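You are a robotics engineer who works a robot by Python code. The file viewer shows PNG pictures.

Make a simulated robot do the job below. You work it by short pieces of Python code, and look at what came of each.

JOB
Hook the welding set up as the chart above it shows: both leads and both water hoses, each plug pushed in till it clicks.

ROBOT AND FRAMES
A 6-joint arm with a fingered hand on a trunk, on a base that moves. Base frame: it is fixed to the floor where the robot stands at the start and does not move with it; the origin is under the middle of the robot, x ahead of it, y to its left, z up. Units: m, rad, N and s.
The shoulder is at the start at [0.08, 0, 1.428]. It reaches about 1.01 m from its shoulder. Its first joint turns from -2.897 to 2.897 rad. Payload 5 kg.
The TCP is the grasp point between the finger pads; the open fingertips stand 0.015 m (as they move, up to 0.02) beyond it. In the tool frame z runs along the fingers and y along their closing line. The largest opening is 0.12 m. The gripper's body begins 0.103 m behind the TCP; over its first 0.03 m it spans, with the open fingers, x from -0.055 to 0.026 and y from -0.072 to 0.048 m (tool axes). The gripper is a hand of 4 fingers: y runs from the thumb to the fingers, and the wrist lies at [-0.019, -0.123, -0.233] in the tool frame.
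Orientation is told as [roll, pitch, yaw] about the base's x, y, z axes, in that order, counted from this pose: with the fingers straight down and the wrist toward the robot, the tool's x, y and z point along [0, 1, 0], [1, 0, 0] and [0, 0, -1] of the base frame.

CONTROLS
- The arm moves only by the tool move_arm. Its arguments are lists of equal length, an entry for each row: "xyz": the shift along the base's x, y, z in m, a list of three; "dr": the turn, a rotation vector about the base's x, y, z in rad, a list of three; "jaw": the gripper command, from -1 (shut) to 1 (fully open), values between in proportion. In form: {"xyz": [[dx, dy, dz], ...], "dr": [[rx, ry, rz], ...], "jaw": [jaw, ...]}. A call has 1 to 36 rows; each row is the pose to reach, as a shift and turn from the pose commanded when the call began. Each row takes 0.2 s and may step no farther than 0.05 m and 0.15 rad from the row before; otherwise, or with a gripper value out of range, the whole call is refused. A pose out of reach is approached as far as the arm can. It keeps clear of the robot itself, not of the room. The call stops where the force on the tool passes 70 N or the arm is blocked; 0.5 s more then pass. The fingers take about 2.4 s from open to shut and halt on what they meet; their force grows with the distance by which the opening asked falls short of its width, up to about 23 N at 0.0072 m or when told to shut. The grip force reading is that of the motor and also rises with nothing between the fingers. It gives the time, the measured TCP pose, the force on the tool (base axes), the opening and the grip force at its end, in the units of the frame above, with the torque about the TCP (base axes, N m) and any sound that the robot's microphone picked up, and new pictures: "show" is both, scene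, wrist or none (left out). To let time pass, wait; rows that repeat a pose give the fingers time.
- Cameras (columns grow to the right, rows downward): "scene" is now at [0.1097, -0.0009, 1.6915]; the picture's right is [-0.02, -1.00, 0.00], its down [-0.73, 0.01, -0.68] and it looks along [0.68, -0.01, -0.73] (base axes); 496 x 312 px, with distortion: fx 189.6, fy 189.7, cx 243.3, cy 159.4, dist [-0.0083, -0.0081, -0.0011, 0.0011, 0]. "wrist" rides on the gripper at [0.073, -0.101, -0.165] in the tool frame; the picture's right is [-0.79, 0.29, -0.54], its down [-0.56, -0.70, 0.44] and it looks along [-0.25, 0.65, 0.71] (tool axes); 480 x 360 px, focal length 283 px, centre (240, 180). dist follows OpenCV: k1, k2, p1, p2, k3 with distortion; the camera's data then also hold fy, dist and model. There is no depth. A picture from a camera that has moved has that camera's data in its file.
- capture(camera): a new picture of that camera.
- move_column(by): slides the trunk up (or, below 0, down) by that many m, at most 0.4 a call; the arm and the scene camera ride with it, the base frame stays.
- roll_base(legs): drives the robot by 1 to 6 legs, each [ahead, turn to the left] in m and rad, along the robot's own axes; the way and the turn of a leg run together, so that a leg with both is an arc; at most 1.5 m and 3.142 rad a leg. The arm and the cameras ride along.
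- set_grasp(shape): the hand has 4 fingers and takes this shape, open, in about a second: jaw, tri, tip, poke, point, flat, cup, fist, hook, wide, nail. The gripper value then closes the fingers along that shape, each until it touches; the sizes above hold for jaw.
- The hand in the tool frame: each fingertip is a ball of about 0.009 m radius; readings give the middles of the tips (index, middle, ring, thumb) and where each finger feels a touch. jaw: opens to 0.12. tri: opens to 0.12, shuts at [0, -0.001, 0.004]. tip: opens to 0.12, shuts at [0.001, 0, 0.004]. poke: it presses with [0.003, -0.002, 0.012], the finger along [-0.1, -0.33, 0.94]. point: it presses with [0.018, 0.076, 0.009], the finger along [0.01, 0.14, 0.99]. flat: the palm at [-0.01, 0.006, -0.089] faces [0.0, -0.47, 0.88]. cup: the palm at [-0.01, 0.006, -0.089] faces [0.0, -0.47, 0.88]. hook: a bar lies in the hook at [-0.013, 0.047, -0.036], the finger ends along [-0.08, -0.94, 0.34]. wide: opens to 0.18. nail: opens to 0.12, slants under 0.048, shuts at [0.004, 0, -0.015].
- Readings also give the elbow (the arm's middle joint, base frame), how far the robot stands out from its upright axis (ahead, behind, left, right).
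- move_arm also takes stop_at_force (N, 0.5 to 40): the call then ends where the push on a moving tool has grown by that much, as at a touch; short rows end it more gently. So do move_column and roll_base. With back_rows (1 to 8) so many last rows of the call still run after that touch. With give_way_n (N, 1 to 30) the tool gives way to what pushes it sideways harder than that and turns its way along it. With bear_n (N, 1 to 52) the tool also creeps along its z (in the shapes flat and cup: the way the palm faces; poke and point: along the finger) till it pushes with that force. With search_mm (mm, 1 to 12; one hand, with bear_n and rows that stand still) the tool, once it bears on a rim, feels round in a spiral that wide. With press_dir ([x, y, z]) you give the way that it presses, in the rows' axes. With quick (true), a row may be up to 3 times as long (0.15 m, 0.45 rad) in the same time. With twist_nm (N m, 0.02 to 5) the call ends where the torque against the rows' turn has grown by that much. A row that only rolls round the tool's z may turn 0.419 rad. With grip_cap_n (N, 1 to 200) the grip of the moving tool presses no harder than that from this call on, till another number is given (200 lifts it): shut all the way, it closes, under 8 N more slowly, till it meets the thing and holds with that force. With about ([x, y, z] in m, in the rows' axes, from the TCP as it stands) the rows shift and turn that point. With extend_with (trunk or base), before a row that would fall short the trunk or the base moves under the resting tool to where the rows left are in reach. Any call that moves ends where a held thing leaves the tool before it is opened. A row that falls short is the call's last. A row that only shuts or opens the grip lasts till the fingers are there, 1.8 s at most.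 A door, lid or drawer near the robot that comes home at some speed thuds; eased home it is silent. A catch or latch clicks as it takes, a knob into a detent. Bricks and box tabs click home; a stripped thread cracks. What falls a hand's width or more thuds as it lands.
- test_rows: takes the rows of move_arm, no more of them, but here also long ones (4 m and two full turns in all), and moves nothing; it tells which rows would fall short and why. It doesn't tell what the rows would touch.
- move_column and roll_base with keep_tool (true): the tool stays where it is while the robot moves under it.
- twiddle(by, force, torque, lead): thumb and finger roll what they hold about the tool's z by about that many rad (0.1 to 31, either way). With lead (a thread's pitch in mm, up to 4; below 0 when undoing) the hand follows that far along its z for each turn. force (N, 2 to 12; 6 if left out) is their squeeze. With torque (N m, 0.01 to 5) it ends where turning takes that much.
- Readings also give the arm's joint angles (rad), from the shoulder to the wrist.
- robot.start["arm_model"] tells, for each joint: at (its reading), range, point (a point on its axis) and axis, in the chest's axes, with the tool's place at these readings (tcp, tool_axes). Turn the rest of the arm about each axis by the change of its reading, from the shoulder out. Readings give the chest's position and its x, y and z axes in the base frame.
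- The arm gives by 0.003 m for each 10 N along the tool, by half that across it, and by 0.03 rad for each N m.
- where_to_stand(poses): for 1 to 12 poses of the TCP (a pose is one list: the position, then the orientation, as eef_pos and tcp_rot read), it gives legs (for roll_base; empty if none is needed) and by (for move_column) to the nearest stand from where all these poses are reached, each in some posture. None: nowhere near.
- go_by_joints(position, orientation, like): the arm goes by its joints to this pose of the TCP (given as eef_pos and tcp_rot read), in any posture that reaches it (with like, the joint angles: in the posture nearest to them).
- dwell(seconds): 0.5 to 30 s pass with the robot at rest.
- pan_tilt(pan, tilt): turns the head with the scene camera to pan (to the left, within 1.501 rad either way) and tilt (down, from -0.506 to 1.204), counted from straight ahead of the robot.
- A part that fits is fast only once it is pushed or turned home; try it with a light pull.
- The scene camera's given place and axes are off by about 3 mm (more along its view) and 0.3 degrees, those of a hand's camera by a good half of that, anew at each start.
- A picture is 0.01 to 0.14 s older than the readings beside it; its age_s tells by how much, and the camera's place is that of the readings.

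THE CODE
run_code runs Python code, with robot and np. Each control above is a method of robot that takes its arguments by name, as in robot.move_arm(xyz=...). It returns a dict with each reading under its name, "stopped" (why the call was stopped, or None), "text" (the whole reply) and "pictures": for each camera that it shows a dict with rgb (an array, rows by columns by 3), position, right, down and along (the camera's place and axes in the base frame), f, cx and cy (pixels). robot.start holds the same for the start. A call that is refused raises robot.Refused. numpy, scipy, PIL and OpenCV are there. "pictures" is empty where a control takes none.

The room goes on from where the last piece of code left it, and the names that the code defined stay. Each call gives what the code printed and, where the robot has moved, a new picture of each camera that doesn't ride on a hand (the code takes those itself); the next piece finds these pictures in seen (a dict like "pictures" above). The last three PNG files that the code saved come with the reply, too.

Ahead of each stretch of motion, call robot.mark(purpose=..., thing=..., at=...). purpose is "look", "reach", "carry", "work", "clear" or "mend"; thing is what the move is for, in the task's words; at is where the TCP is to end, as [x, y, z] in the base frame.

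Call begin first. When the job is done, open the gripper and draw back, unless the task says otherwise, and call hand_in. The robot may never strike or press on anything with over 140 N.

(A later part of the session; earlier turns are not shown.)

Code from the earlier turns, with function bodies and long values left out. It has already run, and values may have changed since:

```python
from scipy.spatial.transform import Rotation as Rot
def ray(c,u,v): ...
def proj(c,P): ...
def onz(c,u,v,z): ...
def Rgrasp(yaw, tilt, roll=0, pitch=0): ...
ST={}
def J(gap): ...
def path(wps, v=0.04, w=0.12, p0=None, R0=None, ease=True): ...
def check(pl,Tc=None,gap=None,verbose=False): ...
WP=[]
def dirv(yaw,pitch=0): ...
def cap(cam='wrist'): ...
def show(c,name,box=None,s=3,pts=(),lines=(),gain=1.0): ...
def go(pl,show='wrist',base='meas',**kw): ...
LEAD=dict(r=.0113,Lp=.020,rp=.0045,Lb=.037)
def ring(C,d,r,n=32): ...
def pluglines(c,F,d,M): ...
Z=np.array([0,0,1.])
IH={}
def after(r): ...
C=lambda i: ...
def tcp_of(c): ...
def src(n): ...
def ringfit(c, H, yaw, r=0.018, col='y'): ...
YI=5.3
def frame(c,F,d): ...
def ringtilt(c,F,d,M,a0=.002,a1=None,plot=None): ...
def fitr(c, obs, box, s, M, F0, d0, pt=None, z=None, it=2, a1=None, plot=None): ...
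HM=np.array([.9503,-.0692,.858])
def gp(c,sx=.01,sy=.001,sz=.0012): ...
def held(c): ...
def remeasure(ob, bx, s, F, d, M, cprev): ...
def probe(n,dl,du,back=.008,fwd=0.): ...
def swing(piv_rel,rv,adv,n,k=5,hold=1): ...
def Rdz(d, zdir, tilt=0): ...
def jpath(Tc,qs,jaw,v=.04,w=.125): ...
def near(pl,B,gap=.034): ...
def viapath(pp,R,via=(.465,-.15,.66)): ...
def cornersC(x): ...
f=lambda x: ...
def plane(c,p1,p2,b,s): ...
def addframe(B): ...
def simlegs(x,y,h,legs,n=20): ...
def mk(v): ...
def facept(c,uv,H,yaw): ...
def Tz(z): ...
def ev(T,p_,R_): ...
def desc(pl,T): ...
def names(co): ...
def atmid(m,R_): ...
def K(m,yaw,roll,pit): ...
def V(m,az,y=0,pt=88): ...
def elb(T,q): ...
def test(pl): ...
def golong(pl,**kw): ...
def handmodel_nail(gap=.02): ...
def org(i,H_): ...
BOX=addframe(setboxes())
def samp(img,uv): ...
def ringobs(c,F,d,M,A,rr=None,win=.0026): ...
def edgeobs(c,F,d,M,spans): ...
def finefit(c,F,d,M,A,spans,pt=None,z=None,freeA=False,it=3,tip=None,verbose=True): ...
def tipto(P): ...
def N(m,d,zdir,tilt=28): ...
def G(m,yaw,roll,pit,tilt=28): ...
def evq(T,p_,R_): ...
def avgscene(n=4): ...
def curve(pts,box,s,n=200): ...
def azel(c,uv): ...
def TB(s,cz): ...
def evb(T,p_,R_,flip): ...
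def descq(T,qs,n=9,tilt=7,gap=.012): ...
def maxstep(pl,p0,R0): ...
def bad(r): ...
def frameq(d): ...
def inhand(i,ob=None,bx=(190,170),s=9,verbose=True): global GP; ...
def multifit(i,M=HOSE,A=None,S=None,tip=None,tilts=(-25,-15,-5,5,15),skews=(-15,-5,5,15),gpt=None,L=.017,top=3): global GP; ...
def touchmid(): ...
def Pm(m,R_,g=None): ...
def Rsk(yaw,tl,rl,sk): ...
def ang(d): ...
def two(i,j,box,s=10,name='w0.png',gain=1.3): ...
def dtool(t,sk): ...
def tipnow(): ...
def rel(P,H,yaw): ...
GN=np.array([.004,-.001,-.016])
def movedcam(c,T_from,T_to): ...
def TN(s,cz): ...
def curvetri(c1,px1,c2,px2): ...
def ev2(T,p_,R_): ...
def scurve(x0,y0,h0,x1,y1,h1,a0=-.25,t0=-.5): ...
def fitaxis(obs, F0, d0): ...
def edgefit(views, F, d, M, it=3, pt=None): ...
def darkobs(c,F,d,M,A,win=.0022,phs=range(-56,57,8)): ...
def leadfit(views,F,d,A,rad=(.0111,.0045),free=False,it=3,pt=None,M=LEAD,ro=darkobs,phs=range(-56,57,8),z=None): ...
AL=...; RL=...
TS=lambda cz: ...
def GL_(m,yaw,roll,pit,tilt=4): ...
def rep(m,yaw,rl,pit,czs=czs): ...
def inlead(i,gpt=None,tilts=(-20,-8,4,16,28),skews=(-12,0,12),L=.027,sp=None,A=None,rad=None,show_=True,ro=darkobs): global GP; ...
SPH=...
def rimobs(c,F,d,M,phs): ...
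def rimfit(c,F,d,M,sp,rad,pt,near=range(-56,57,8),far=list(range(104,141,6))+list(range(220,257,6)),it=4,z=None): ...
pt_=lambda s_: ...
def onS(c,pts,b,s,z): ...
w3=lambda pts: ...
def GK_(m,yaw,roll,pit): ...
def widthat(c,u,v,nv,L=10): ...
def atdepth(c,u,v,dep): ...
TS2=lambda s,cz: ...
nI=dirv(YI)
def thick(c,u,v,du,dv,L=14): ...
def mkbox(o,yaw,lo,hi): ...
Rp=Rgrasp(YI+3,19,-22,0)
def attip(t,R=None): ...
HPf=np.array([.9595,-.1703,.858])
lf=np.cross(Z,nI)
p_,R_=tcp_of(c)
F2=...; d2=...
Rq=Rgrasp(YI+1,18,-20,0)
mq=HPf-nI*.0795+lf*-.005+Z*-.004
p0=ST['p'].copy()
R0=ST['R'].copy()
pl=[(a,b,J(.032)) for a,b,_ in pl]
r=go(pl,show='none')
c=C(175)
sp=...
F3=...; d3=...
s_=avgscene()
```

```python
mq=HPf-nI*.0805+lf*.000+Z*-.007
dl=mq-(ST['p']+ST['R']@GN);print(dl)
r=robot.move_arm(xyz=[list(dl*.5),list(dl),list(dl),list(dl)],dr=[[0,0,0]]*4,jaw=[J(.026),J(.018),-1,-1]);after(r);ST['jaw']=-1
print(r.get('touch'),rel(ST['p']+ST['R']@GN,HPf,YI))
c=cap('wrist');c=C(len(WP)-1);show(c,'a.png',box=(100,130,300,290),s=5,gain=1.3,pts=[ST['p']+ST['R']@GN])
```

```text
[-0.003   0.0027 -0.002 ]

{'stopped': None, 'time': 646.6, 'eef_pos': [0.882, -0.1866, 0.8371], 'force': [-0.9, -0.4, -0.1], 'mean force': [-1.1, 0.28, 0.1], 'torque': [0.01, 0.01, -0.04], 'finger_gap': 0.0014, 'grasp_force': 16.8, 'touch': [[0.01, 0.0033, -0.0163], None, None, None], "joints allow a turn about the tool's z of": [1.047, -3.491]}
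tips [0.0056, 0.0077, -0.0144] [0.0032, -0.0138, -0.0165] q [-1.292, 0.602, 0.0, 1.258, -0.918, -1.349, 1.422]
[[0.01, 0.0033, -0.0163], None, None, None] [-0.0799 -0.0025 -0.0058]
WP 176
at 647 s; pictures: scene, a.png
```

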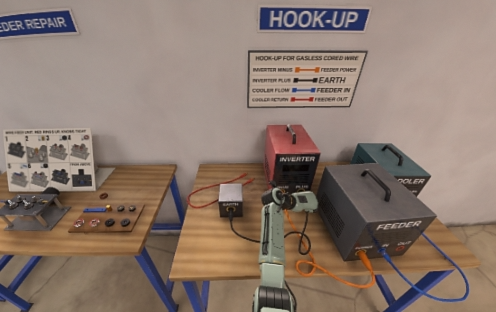

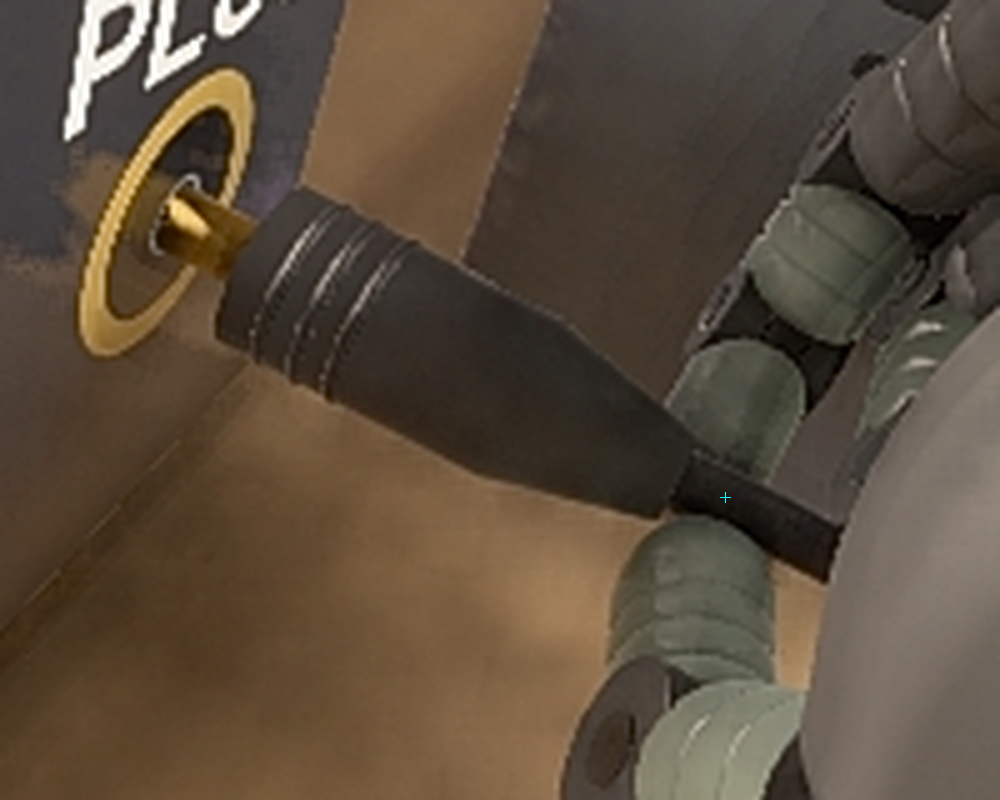

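```python
robot.mark(purpose='work',thing='black lead plug into INVERTER PLUS',at=list(map(float,ST['p']+nI*.02)))
p0=ST['p'].copy();R0=ST['R'].copy();cor=lf*.002+Z*.004
pl=[(p0+nI*a+cor*min(1,a/.012),R0,-1) for a in np.arange(.004,.0321,.004)];check(pl,gap=.01)
r=go(pl,show='none',stop_at_force=38);print({k:v for k,v in r.items() if 'sound' in k or 'heard' in k},rel(ST['p']+ST['R']@GN,HPf,YI));print(r['text'][-400:])
c=cap('wrist');c=C(len(WP)-1);show(c,'a.png',box=(100,130,300,290),s=5,gain=1.3)
```

```text
rows 8 joint margin 0.66 at 0 clear (0.007, 'cam', 'inv') at 7 max dq 0.02 end q [-1.3   0.7   0.    1.09 -0.94 -1.31  1.49]
{'stopped': None, 'time': 648.7, 'eef_pos': [0.901, -0.1842, 0.8359], 'force': [-27.3, -6.1, -5.3], 'torque': [0.04, -0.65, 0.06], 'finger_gap': 0.0015, 'grasp_force': 22.8, 'touch': [[0.0084, 0.0036, -0.0181], None, None, [0.0058, -0.0035, -0.0215]], "joints allow a turn about the tool's z of": [0.698, -3.142], 'heard': 'snap'}
tips [0.0063, 0.0071, -0.014] [-0.0021, -0.0089, -0.0213] q [-1.299, 0.67, 0.0, 1.131, -0.934, -1.326, 1.484]
err [-0.0127 -0.0025 -0.0052] [ 0.3371 -0.4503 -0.6819]
{'heard': 'snap'} [-0.0608 -0.0019 -0.007 ]
.484]
elbow: [0.4546, 0.0128, 0.9538]
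joints allow a turn about the tool's z of: [0.698, -3.142]
trunk travel left (down, up): [-0.53, 0.31]
robot x, y, heading: [0.1536, 0.1029, -1.35]
stands out: [0.491, 0.296, 0.719, 0.338]
chest position: [0.1508, 0.1009, 1.2508]
chest axes: [[0.2252, -0.9743, -0.0002], [0.9743, 0.2252, 0.0023], [-0.0022, -0.0007, 1.0]]
head pan, tilt: [1.4, 0.599]
heard: snap
WP 177
at 649 s; pictures: scene, a.png
```

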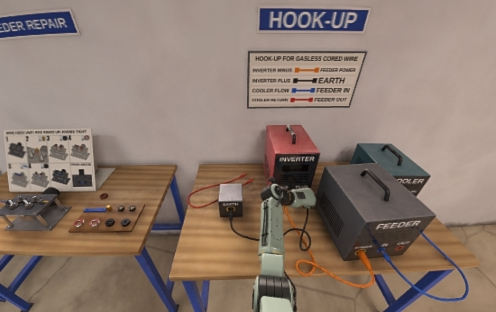

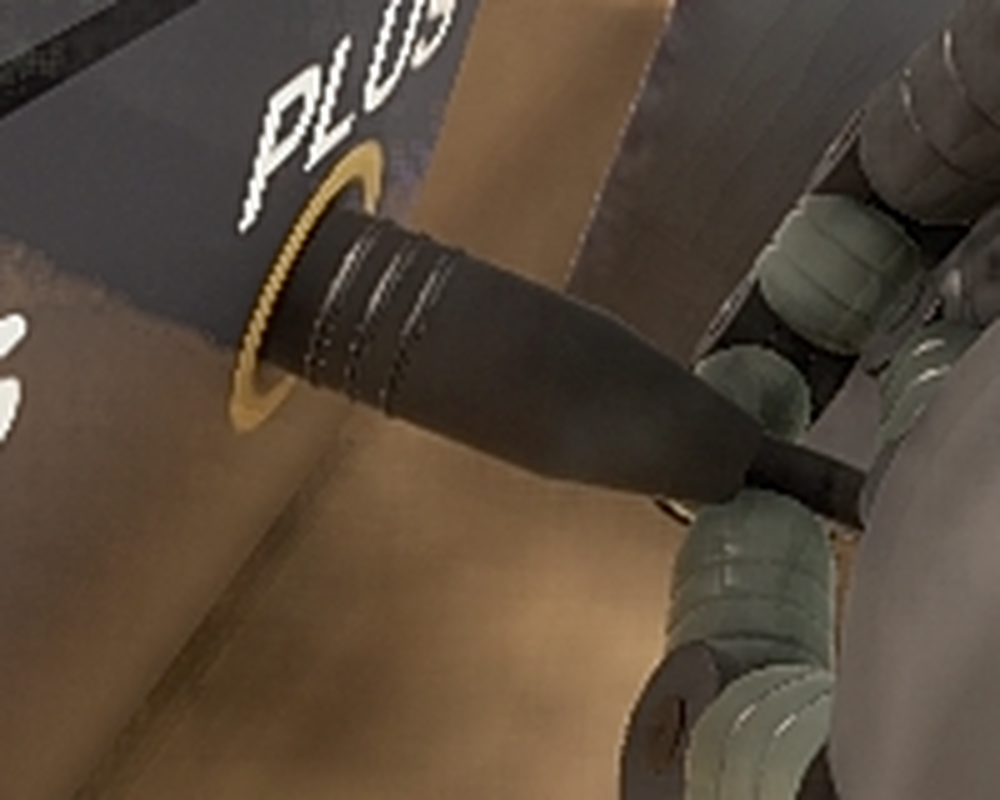

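```python
dl=-nI*.014-lf*.001-Z*.002
r=robot.move_arm(xyz=[list(dl*k) for k in (.33,.66,1,1)],dr=[[0,0,0]]*4,jaw=[-1]*4);after(r);print(rel(ST['p']+ST['R']@GN,HPf,YI))
f=np.array(r['force'])@nI
if f<3:
    r=robot.move_arm(xyz=[list(-nI*a) for a in (.002,.004,.006)],dr=[[0,0,0]]*3,jaw=[-1]*3,stop_at_force=float(max(2,4.5-f)));after(r);print(rel(ST['p']+ST['R']@GN,HPf,YI))
c=cap('wrist');c=C(len(WP)-1);show(c,'a.png',box=(100,130,300,290),s=5,gain=1.5)
```

```text
{'stopped': None, 'time': 650.0, 'eef_pos': [0.8983, -0.1836, 0.8347], 'force': [-0.5, -2.3, -5.9], 'torque': [0.02, 0.04, -0.08], 'finger_gap': 0.0, 'grasp_force': 22.7, 'touch': [[0.0072, 0.0011, -0.0163], None, None, None], "joints allow a turn about the tool's z of": [0.873, -3.142]}
tips [0.0059, 0.0026, -0.0147] [0.001, -0.0057, -0.0187] q [-1.297, 0.654, 0.0, 1.164, -0.925, -1.337, 1.457]
[-0.0633 -0.0011 -0.0082]
stopped in row 3: the force on the tool changed by as much as was asked; the commanded pose now lies on the row's line, as far along as the tool got
{'stopped': "stopped in row 3: the force on the tool changed by as much as was asked; the commanded pose now lies on the row's line, as far along as the tool got", 'time': 651.2, 'eef_pos': [0.8975, -0.1825, 0.8344], 'force': [1.3, -2.6, -5.7], 'torque': [0.02, 0.06, -0.06], 'finger_gap': 0.0, 'grasp_force': 22.5, "joints allow a turn about the tool's z of": [0.873, -3.316], 'stopped in row 3': "the force on the tool changed by as much as was asked; the commanded pose now lies on the row's line, as far along as the tool got"}
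tips [0.0059, 0.0032, -0.0138] [0.001, -0.0057, -0.0187] q [-1.299, 0.649, 0.0, 1.171, -0.925, -1.339, 1.454]
[-0.064   0.0001 -0.0085]
WP 178
at 651 s; pictures: scene, a.png
```

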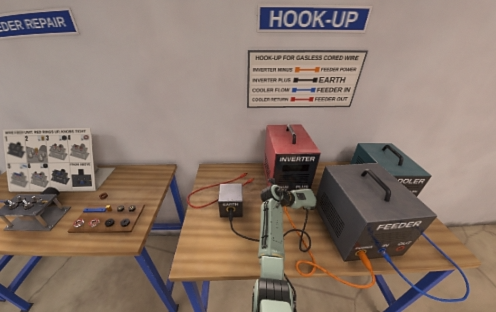

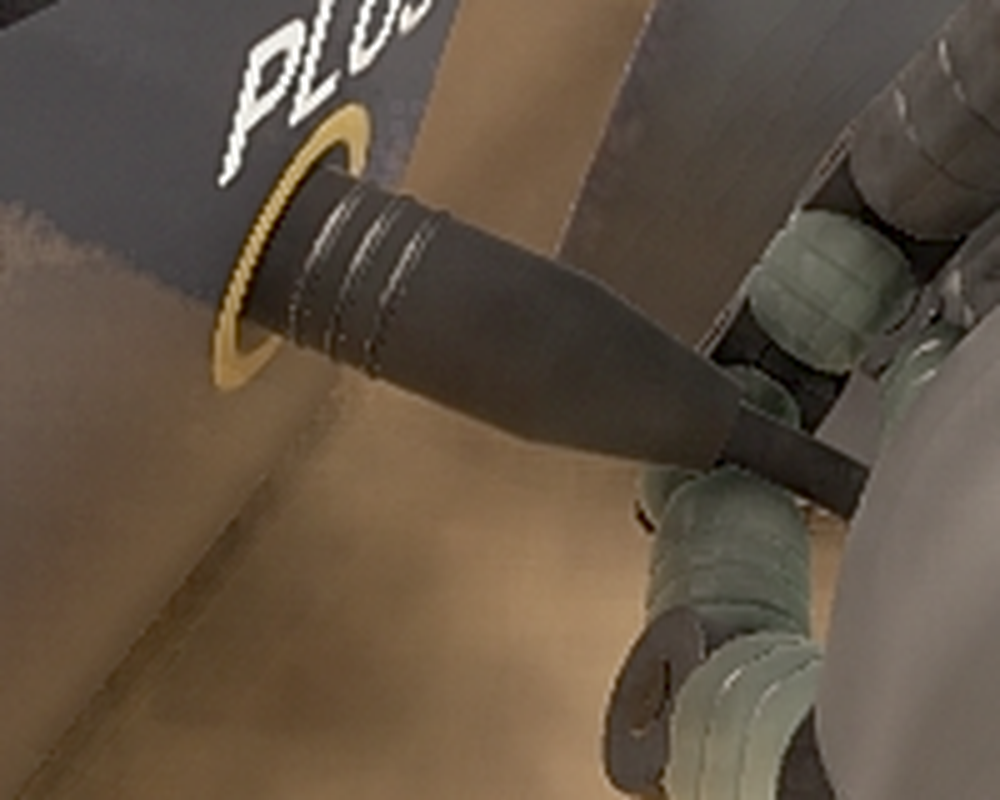

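```python
c=C(167);uv,P,k=ringfit(c,HM,YI,.0176,'y');print(P,k)
o,dr_=ray(c,*uv);Hc=o+(P-o)/k;print(Hc)
show(c,'a.png',box=(82,58,142,118),s=16,gain=1.3,lines=[ring(Hc,nI,.0176),ring(Hc,nI,.0113),ring(Hc-nI*.0055,nI,.0115),ring(Hc-nI*.0105,nI,.0115),ring(Hc-nI*.0155,nI,.0115)],pts=[Hc-nI*.061])
c=C(178);uv,P,k=ringfit(c,HPf,YI,.0176,'y');print(P,k)
o,dr_=ray(c,*uv);Hc=o+(P-o)/k;print(Hc)
show(c,'b.png',box=(135,145,205,215),s=14,gain=1.6,lines=[ring(Hc,nI,.0176),ring(Hc,nI,.0113),ring(Hc-nI*.0055,nI,.0115),ring(Hc-nI*.0105,nI,.0115),ring(Hc-nI*.0155,nI,.0115)])
```

```text
[ 0.9504 -0.07    0.8582] 1.0312331596229818
[ 0.9453 -0.0657  0.8627]
[ 0.9594 -0.1694  0.8605] 0.9823090011959938
[ 0.9605 -0.172   0.8586]
at 651 s; pictures: a.png, b.png
```

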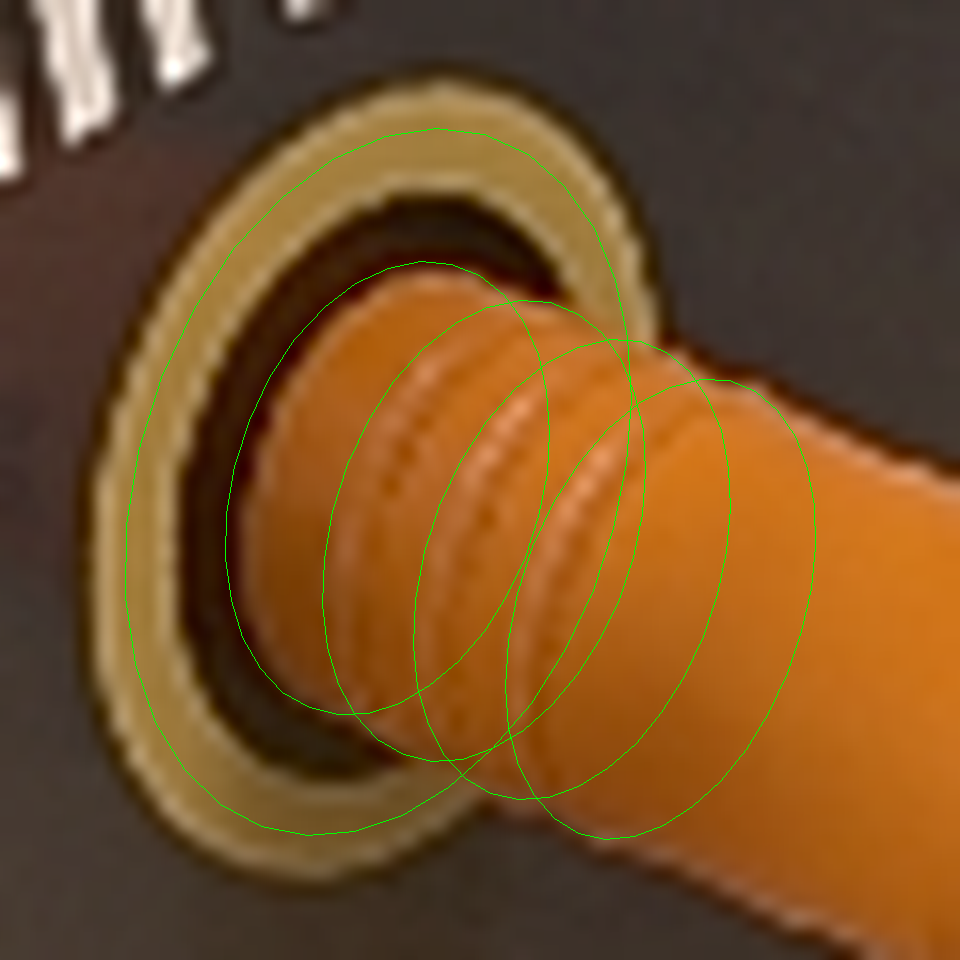

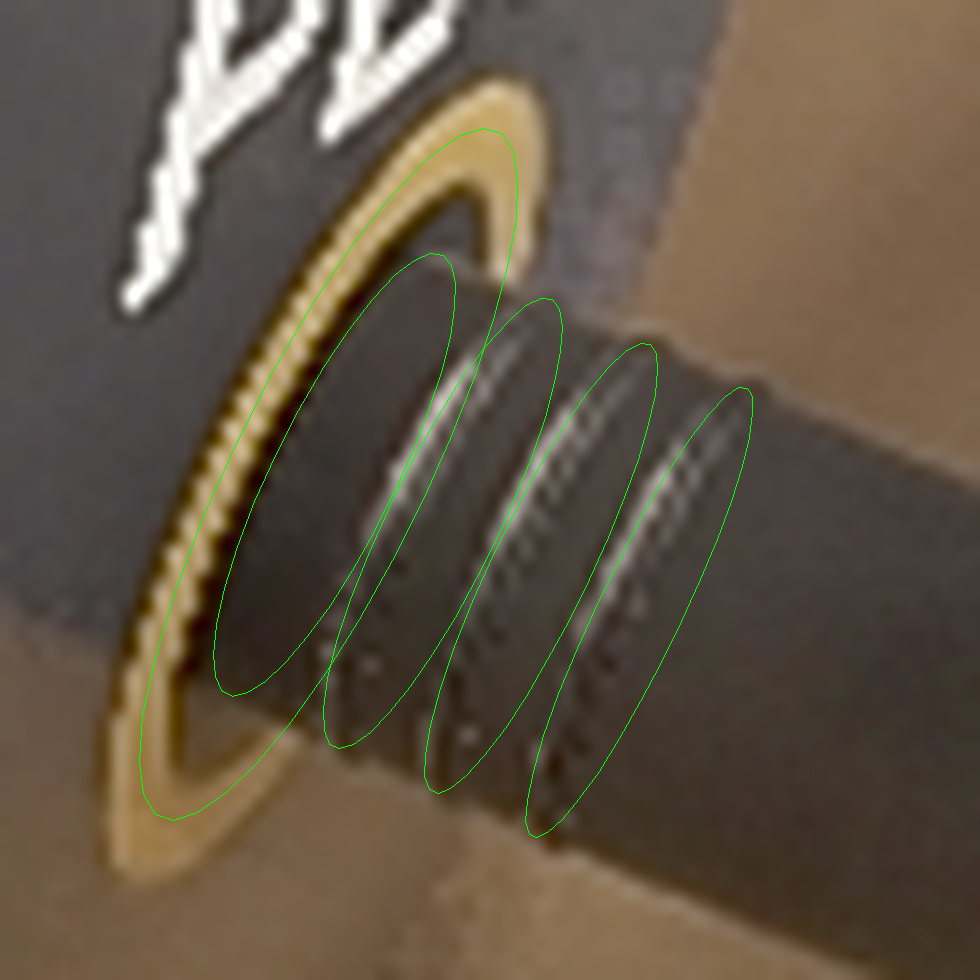

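```python
BOX['plus']=mkbox(HPf,YI,[-.055,-.0105,.846],[0,.0105,.868])
mq=np.array([.950,-.0700,.858])-nI*.0695+Z*-.003;Rm=Rgrasp(YI+1,18,-8,0)
p0=ST['p'].copy();R0=ST['R'].copy();m0=p0+R0@GN
pl=[(p0+Z*-.001,R0,J(.028))]*4+path([(*Pm(m0+[-.002,.008,.035],R0,GN),J(.028)),(*Pm(mq+[-.002,-.025,.048],Rgrasp(YI+1,18,-12,0),GN),J(.028)),(*Pm(mq+[0,0,.022],Rm,GN),J(.028)),(*Pm(mq,Rm,GN),J(.028))],v=.022,w=.08,p0=p0,R0=R0)
pl=[(a,b,J(.028)) for a,b,_ in pl]
bm=BOX.pop('mcable');bp=BOX.pop('plus');check(pl,gap=.028);BOX['plus']=bp
if test(pl):
    robot.mark(purpose='clear',thing='black lead plug in INVERTER PLUS',at=list(map(float,pl[6][0])))
    r=go(pl[:7],show='none')
    robot.mark(purpose='reach',thing='orange lead plug in INVERTER MINUS',at=list(map(float,pl[-1][0])))
    r=go(pl[7:],show='none',base='cmd')
    c=cap('wrist');c=C(len(WP)-1);show(c,'a.png',box=(100,130,300,290),s=5,gain=1.3,pts=[ST['p']+ST['R']@GN])
```

```text
rows 14 joint margin 0.41 at 10 clear (0.006, 'index', 'minus') at 12 max dq 0.06 end q [-1.41  0.64  0.    1.3  -0.76 -1.55  1.47]
every row is in reach
{'stopped': None, 'time': 653.0, 'eef_pos': [0.8938, -0.1704, 0.8767], 'force': [1.1, -0.3, 0.3], 'torque': [-0.01, 0.03, -0.03], 'finger_gap': 0.029, 'grasp_force': 0.1, "joints allow a turn about the tool's z of": [1.047, -3.491]}
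tips [0.0042, 0.0239, -0.0149] [0.0028, -0.0236, -0.0161] q [-1.314, 0.663, 0.0, 1.281, -0.897, -1.426, 1.368]
err [-0.0006  0.      0.0039] [-0.0135 -0.425   0.2903]
{'stopped': None, 'time': 654.8, 'eef_pos': [0.8812, -0.0793, 0.8422], 'force': [0.2, -0.2, 0.3], 'torque': [0.0, 0.01, -0.02], 'finger_gap': 0.029, 'grasp_force': 0.1, "joints allow a turn about the tool's z of": [1.222, -3.665]}
tips [0.0042, 0.0239, -0.0149] [0.0028, -0.0236, -0.0161] q [-1.405, 0.641, 0.0, 1.316, -0.759, -1.56, 1.457]
err [-0.0011  0.0003  0.0034] [-0.0097 -0.1062  0.1202]
WP 179
at 655 s; pictures: scene, a.png
```

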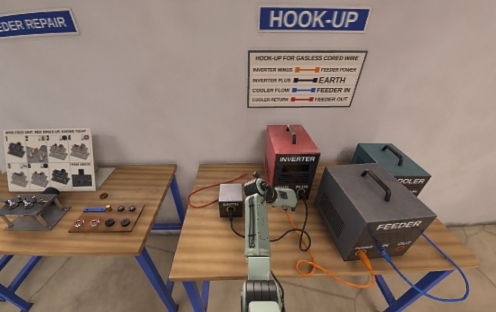

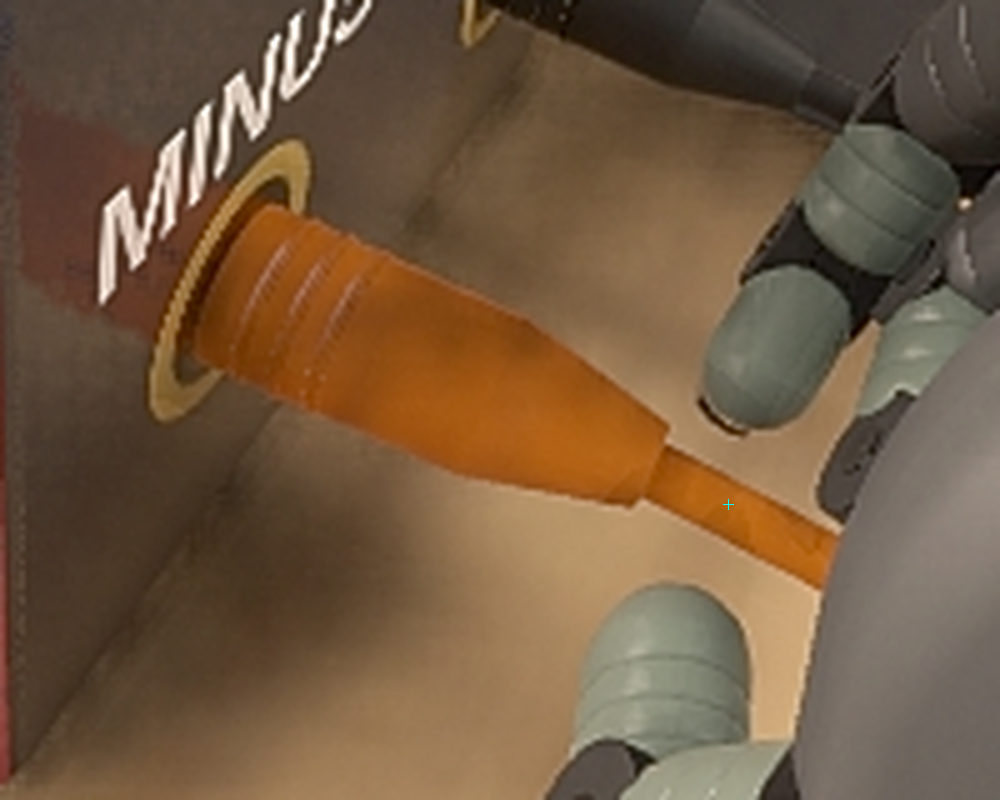

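```python
robot.mark(purpose='work',thing='orange lead plug in INVERTER MINUS',at=list(map(float,ST['p']+nI*.008)))
dl=nI*.004-Z*.002
r=robot.move_arm(xyz=[list(dl*.5),list(dl),list(dl),list(dl)],dr=[[0,0,0]]*4,jaw=[J(.022),J(.016),-1,-1]);after(r);ST['jaw']=-1
r=robot.move_arm(xyz=[list(nI*a) for a in (.004,.008,.012,.016,.019)],dr=[[0,0,0]]*5,jaw=[-1]*5,stop_at_force=30);after(r)
c=cap('wrist');c=C(len(WP)-1);show(c,'a.png',box=(100,130,300,290),s=5,gain=1.3)
def seat(i,H,yaw,name='b.png',r=.0176,col='y',rp=.0113,ribs=(.0055,.0105,.0155),s=14,w=35):
    c=C(i);n=dirv(yaw);uv,P,k=ringfit(c,H,yaw,r,col);o,_=ray(c,*uv);Hc=o+(P-o)/k;print(Hc,k)
    u,v=int(uv[0]),int(uv[1]);show(c,name,box=(u-w+8,v-w,u+w+8,v+w),s=s,gain=1.4,lines=[ring(Hc,n,r),ring(Hc,n,rp)]+[ring(Hc-n*a,n,rp+.0002) for a in ribs])
seat(len(WP)-1,HM,YI)
```

```text
{'stopped': None, 'time': 657.8, 'eef_pos': [0.8853, -0.0799, 0.842], 'force': [-0.9, 0.5, 0.4], 'mean force': [-0.84, 0.65, -0.02], 'torque': [-0.01, -0.03, -0.08], 'finger_gap': 0.0057, 'grasp_force': 22.8, 'touch': [[0.0107, 0.0082, -0.014], None, None, [0.0098, -0.0041, -0.0153]], "joints allow a turn about the tool's z of": [1.222, -3.491]}
tips [0.0042, 0.0133, -0.0152] [0.0035, -0.0091, -0.016] q [-1.407, 0.649, 0.0, 1.293, -0.761, -1.553, 1.468]
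stopped in row 5: the force on the tool changed by as much as was asked; the commanded pose now lies on the row's line, as far along as the tool got
{'stopped': "stopped in row 5: the force on the tool changed by as much as was asked; the commanded pose now lies on the row's line, as far along as the tool got", 'time': 659.5, 'eef_pos': [0.8888, -0.0806, 0.841], 'force': [-9.4, 0.0, 1.8], 'torque': [-0.01, -0.2, -0.12], 'finger_gap': 0.0066, 'grasp_force': 23.3, 'touch': [[0.0058, 0.0073, -0.0159], None, None, [0.0059, -0.0052, -0.0168]], "joints allow a turn about the tool's z of": [1.047, -3.491], 'stopped in row 5': "the force on the tool changed by as much as was asked; the commanded pose now lies on the row's line, as far along as the tool got"}
tips [0.0042, 0.0133, -0.0152] [-0.0004, -0.0096, -0.0185] q [-1.407, 0.663, 0.0, 1.258, -0.766, -1.541, 1.503]
WP 180
[ 0.9491 -0.0706  0.8602] 1.0293159839747115
at 659 s; pictures: scene, a.png, b.png
```

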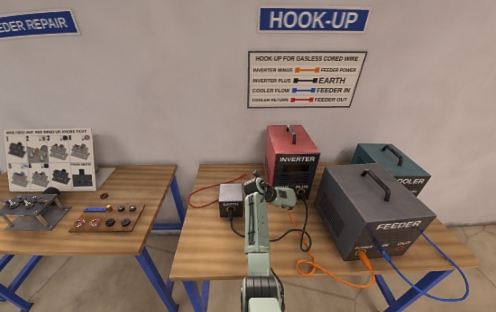

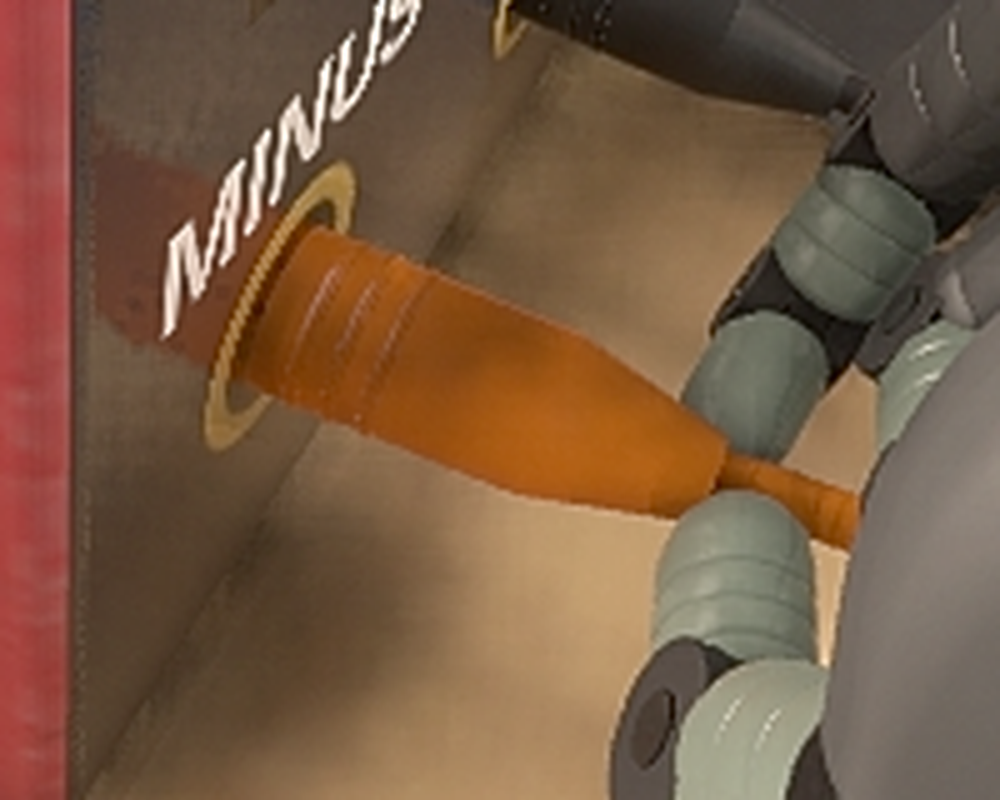

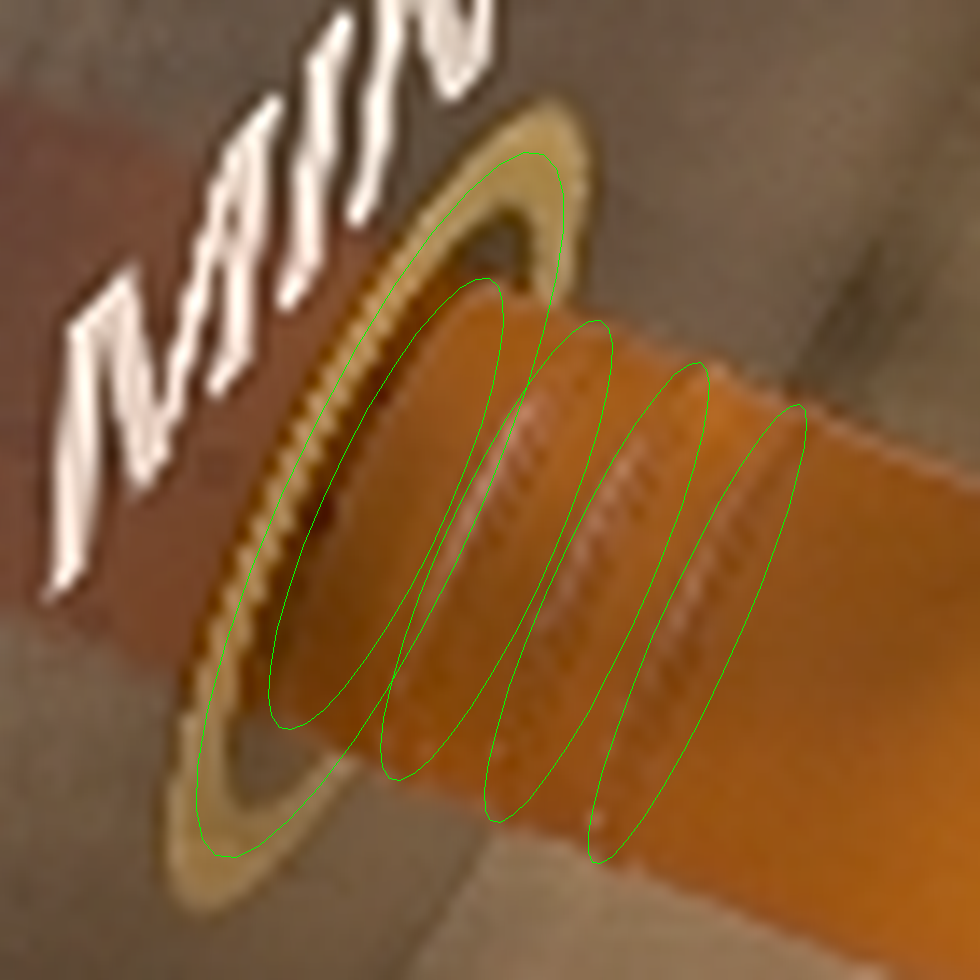

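```python
seat(179,HM,YI,'a.png')
from scipy.ndimage import map_coordinates
for i in (179,180):
    c=C(i);uv,P,k=ringfit(c,HM,YI,.0176,'y')
    m,n=frame(c,P,nI)
    a=np.arange(-.005,.02,.00025);prof=[]
    for ph in np.radians(np.arange(-40,41,5)):
        q=proj(c,P[None]-a[:,None]*nI+.0113*k*(np.cos(ph)*m+np.sin(ph)*n));prof.append(map_coordinates(c['rgb'][:,:,0].astype(float),[q[:,1],q[:,0]],order=1))
    pr=np.mean(prof,0);g=np.gradient(pr);w=(a>-.002)&(a<.004);print(i,'front edge at',a[w][g[w].argmax()].round(4),k)
```

```text
[ 0.9501 -0.0679  0.8613] 1.001083908898841
179 front edge at 0.0008 1.001083908898841
180 front edge at 0.0008 1.0293159839747115
at 659 s; pictures: a.png
```

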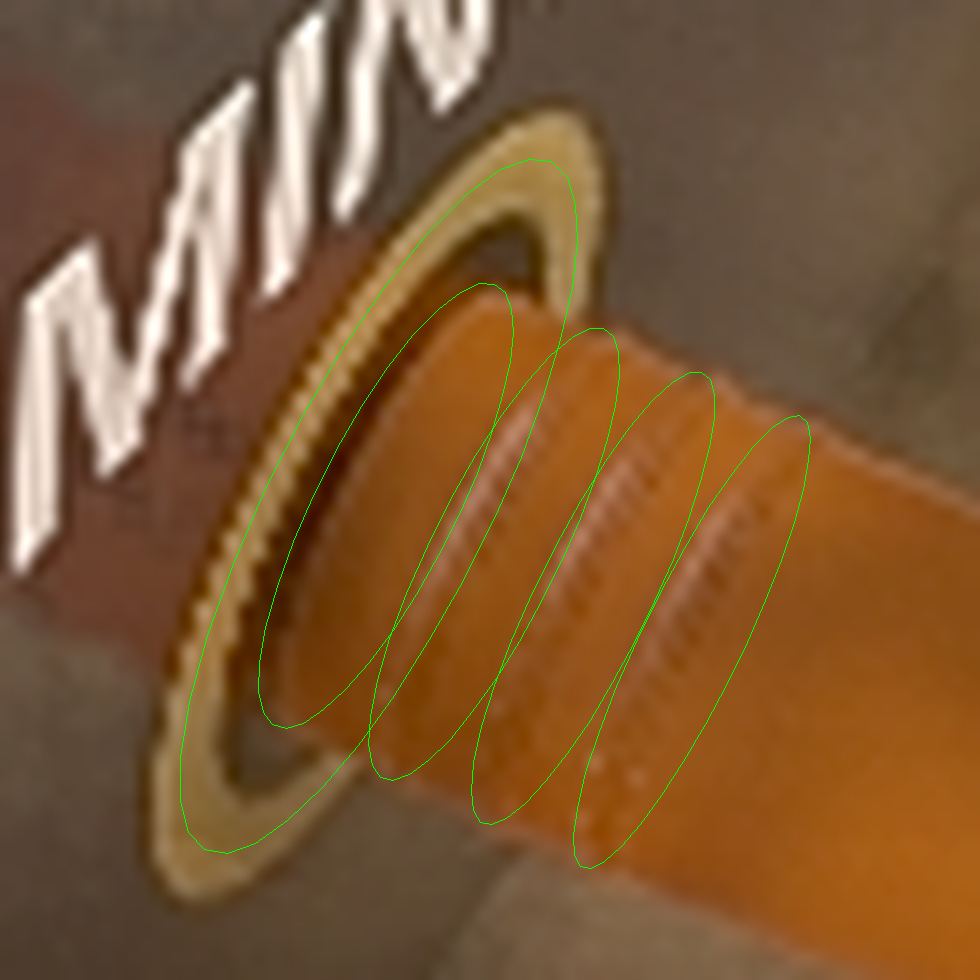

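```python
r=robot.move_arm(xyz=[list(nI*a) for a in (.004,.008,.011,.013,.013)],dr=[[0,0,0]]*5,jaw=[-1]*5,stop_at_force=28);after(r)
c=cap('wrist');seat(len(WP)-1,HM,YI)
```

```text
{'stopped': None, 'time': 660.7, 'eef_pos': [0.8913, -0.0806, 0.8404], 'force': [-36.1, 1.1, 2.4], 'torque': [0.01, -0.68, -0.18], 'finger_gap': 0.0076, 'grasp_force': 23.0, 'touch': [[0.0059, 0.007, -0.0158], None, None, [0.0043, -0.0053, -0.0179]], "joints allow a turn about the tool's z of": [0.873, -3.316]}
tips [0.0047, 0.0126, -0.0166] [-0.0031, -0.0088, -0.019] q [-1.407, 0.681, 0.0, 1.22, -0.771, -1.534, 1.517]
WP 181
[ 0.9514 -0.0694  0.8595] 0.973536841550577
at 661 s; pictures: scene, b.png
```

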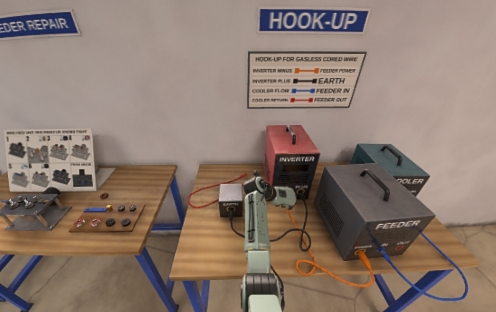

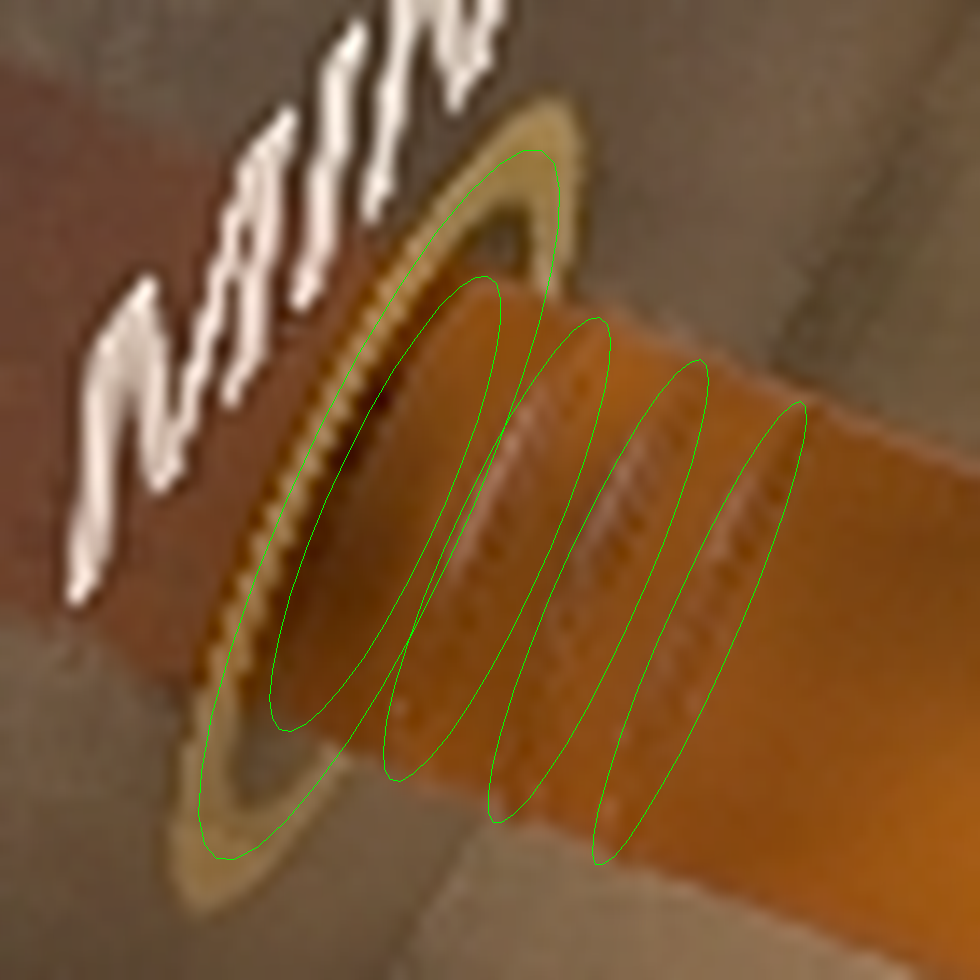

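```python
robot.mark(purpose='clear',thing='orange lead plug in INVERTER MINUS',at=list(map(float,ST['p']+[-.015,0,.06])))
dl=-nI*.018
r=robot.move_arm(xyz=[list(dl*k) for k in (.35,.7,.95)]+[list(dl)]*3+[list(dl+[-.004,0,.012]),list(dl+[-.01,0,.035]),list(dl+[-.014,0,.06])],dr=[[0,0,0]]*9,jaw=[-1,-1,J(.028)]+[J(.028)]*6);after(r);ST['jaw']=J(.028)
s_=avgscene(6);show(s_,'b.png',box=(180,165,280,235),s=11,gain=1.3)
c=C(159);show(c,'a.png',box=(40,0,280,140),s=5,gain=1.2)
c=cap('wrist');show(C(len(WP)-1),'w.png',s=2,gain=1.3)
```

```text
{'stopped': None, 'time': 662.9, 'eef_pos': [0.8721, -0.0803, 0.8988], 'force': [0.3, -0.5, 0.4], 'torque': [0.01, -0.01, -0.03], 'finger_gap': 0.0291, 'grasp_force': 0.1, "joints allow a turn about the tool's z of": [0.873, -4.014]}
tips [0.0043, 0.0235, -0.0151] [0.0034, -0.025, -0.0167] q [-1.407, 0.674, 0.0, 1.428, -0.77, -1.674, 1.367]
WP 182
at 663 s; pictures: scene, b.png, a.png, w.png
```

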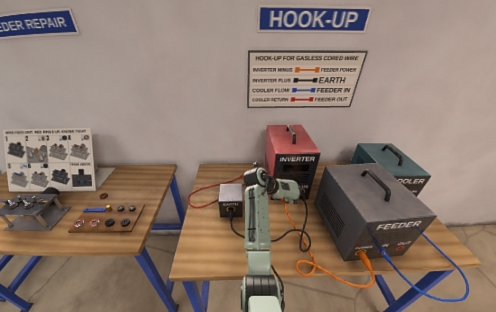

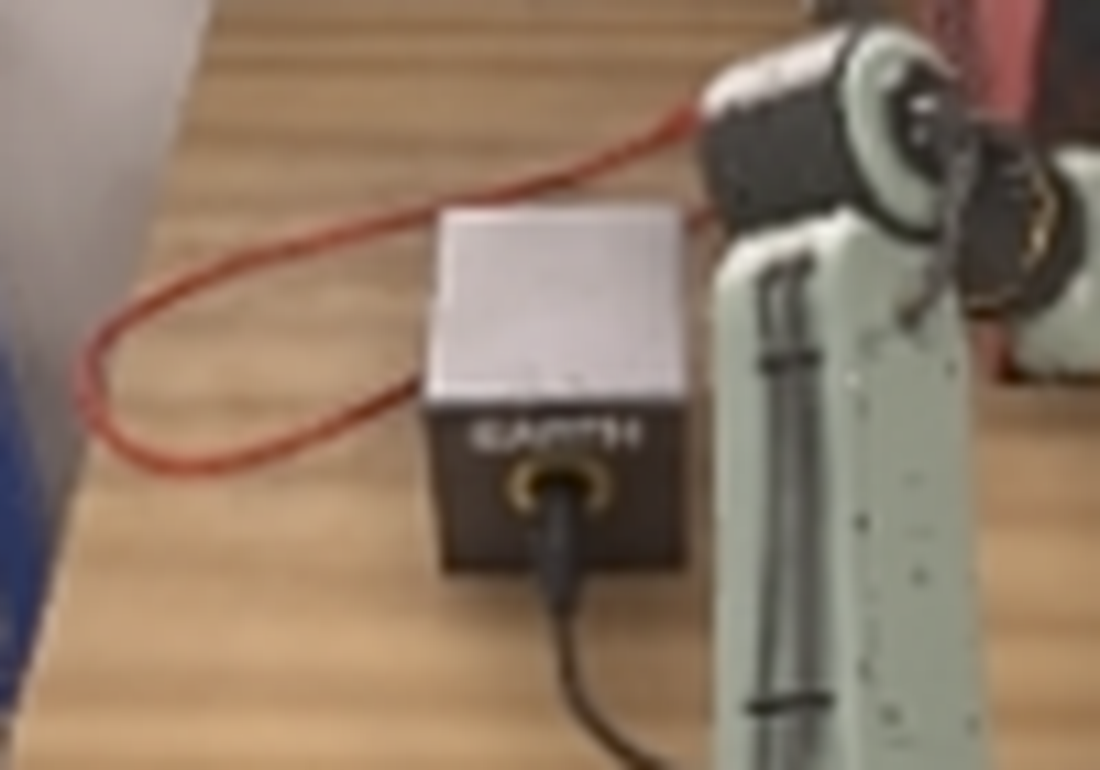

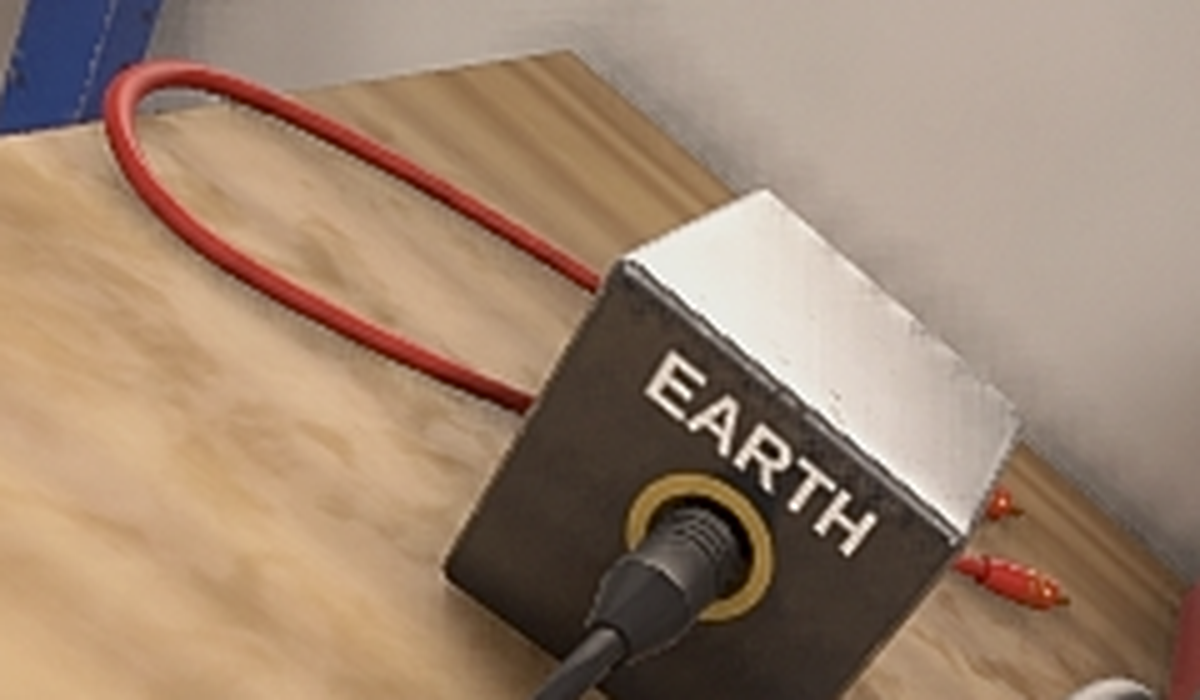

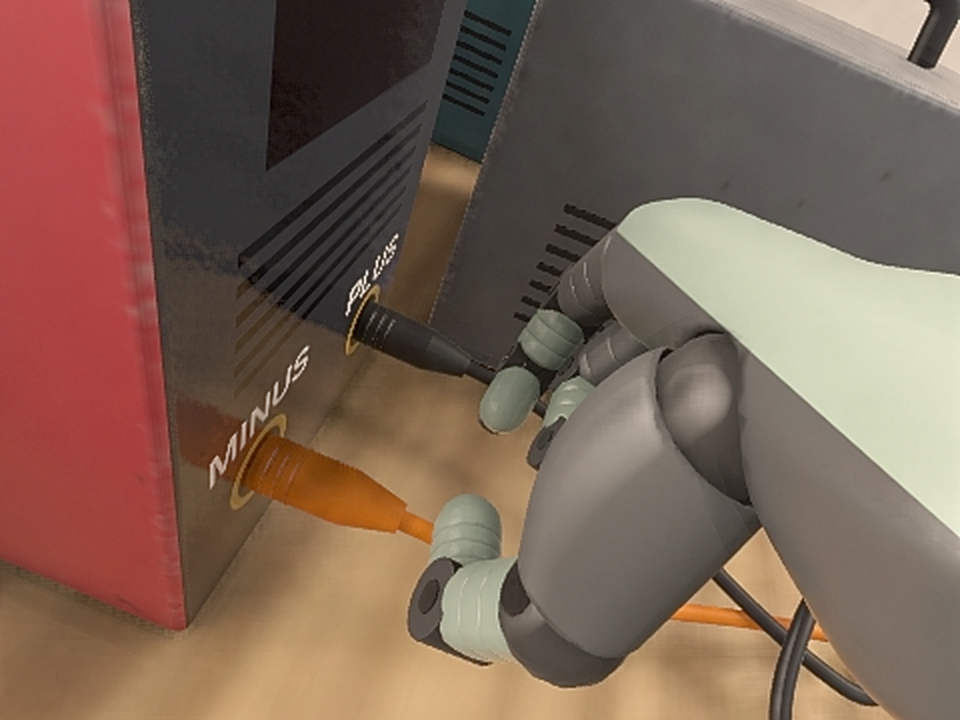

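```python
w5=lambda L:[(40+(u+.5)/5-.5,(v+.5)/5-.5) for u,v in L]
s11=lambda L:[(180+(u+.5)/11-.5,165+(v+.5)/11-.5) for u,v in L]
pw=w5([(525,403),(420,360),(320,313),(230,258),(165,205),(128,155),(117,110),(135,78),(180,71),(250,93),(340,133),(440,187),(520,235),(595,283)])
ps=s11([(420,381),(370,406),(310,437),(260,457),(200,468),(150,463),(115,442),(93,410),(88,380),(100,345),(140,310),(200,278),(270,255),(350,232),(430,211),(510,190),(570,175),(630,150),(690,122)])
c=C(159)
for sub in ((0,5,0,8),(5,9,5,12),(8,14,8,19)):
    RU=curvetri(c,pw[sub[0]:sub[1]],s_,ps[sub[2]:sub[3]]);print()
print(np.array([onz(c,u,v,.8035) for u,v in pw]).round(3));print(np.array([onz(s_,u,v,.8035) for u,v in ps]).round(3))
print('edge',onz(c,*w5([(10,137)])[0],.8),onz(c,*w5([(565,50)])[0],.8),onz(s_,*s11([(15,735)])[0],.8),onz(s_,*s11([(205,25)])[0],.8))
print('plugs',[onz(c,*w5([p])[0],.808).round(3) for p in [(1020,512),(1000,503),(1068,601),(1050,596),(980,568)]])
```

```text
[0.945 0.263 0.79 ] [0.0001, 0.0001]
[0.922 0.291 0.789] [0.0, 0.0]
[0.903 0.317 0.79 ] [0.0001, 0.0001]
[0.894 0.344 0.789] [0.0001, 0.0001]
[0.898 0.37  0.786] [0.0001, 0.0001]

[0.91  0.392 0.784] [0.0009, 0.0009]
[0.888 0.383 0.808] [0.0022, 0.0022]
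[0.872 0.373 0.828] [0.0, 0.0]
[0.946 0.41  0.8  ] [0.0001, 0.0001]

[0.947 0.41  0.799] [0.0001, 0.0001]
[0.978 0.405 0.794] [0.0002, 0.0002]
[1.005 0.387 0.792] [0.0004, 0.0004]
[1.027 0.357 0.792] [0.0002, 0.0002]
[1.043 0.328 0.792] [0.0003, 0.0003]
[1.059 0.3   0.791] [0.0004, 0.0004]

[[0.921 0.255 0.804]
 [0.897 0.281 0.804]
 [0.88  0.306 0.804]
 [0.871 0.331 0.804]
 [0.87  0.353 0.804]
 [0.878 0.372 0.804]
 [0.894 0.39  0.804]
 [0.916 0.402 0.804]
 [0.939 0.405 0.804]
 [0.96  0.395 0.804]
 [0.982 0.375 0.804]
 [1.003 0.346 0.804]
 [1.018 0.319 0.804]
 [1.031 0.29  0.804]]
[[0.94  0.249 0.804]
 [0.923 0.27  0.804]
 [0.902 0.294 0.804]
 [0.889 0.315 0.804]
 [0.881 0.34  0.804]
 [0.883 0.364 0.804]
 [0.894 0.384 0.804]
 [0.913 0.399 0.804]
 [0.932 0.407 0.804]
 [0.955 0.409 0.804]
 [0.979 0.396 0.804]
 [1.004 0.372 0.804]
 [1.022 0.34  0.804]
 [1.042 0.303 0.804]
 [1.06  0.264 0.804]
 [1.079 0.225 0.804]
 [1.093 0.194 0.804]
 [1.115 0.164 0.804]
 [1.141 0.133 0.804]]
edge [0.851  0.3855 0.8   ] [1.2241 0.4198 0.8   ] [0.742  0.3809 0.8   ] [1.2191 0.4247 0.8   ]
plugs [array([1.15 , 0.106, 0.808]), array([1.141, 0.116, 0.808]), array([1.105, 0.063, 0.808]), array([1.095, 0.071, 0.808]), array([1.065, 0.104, 0.808])]
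at 663 s; pictures: none, as the robot has not moved
```

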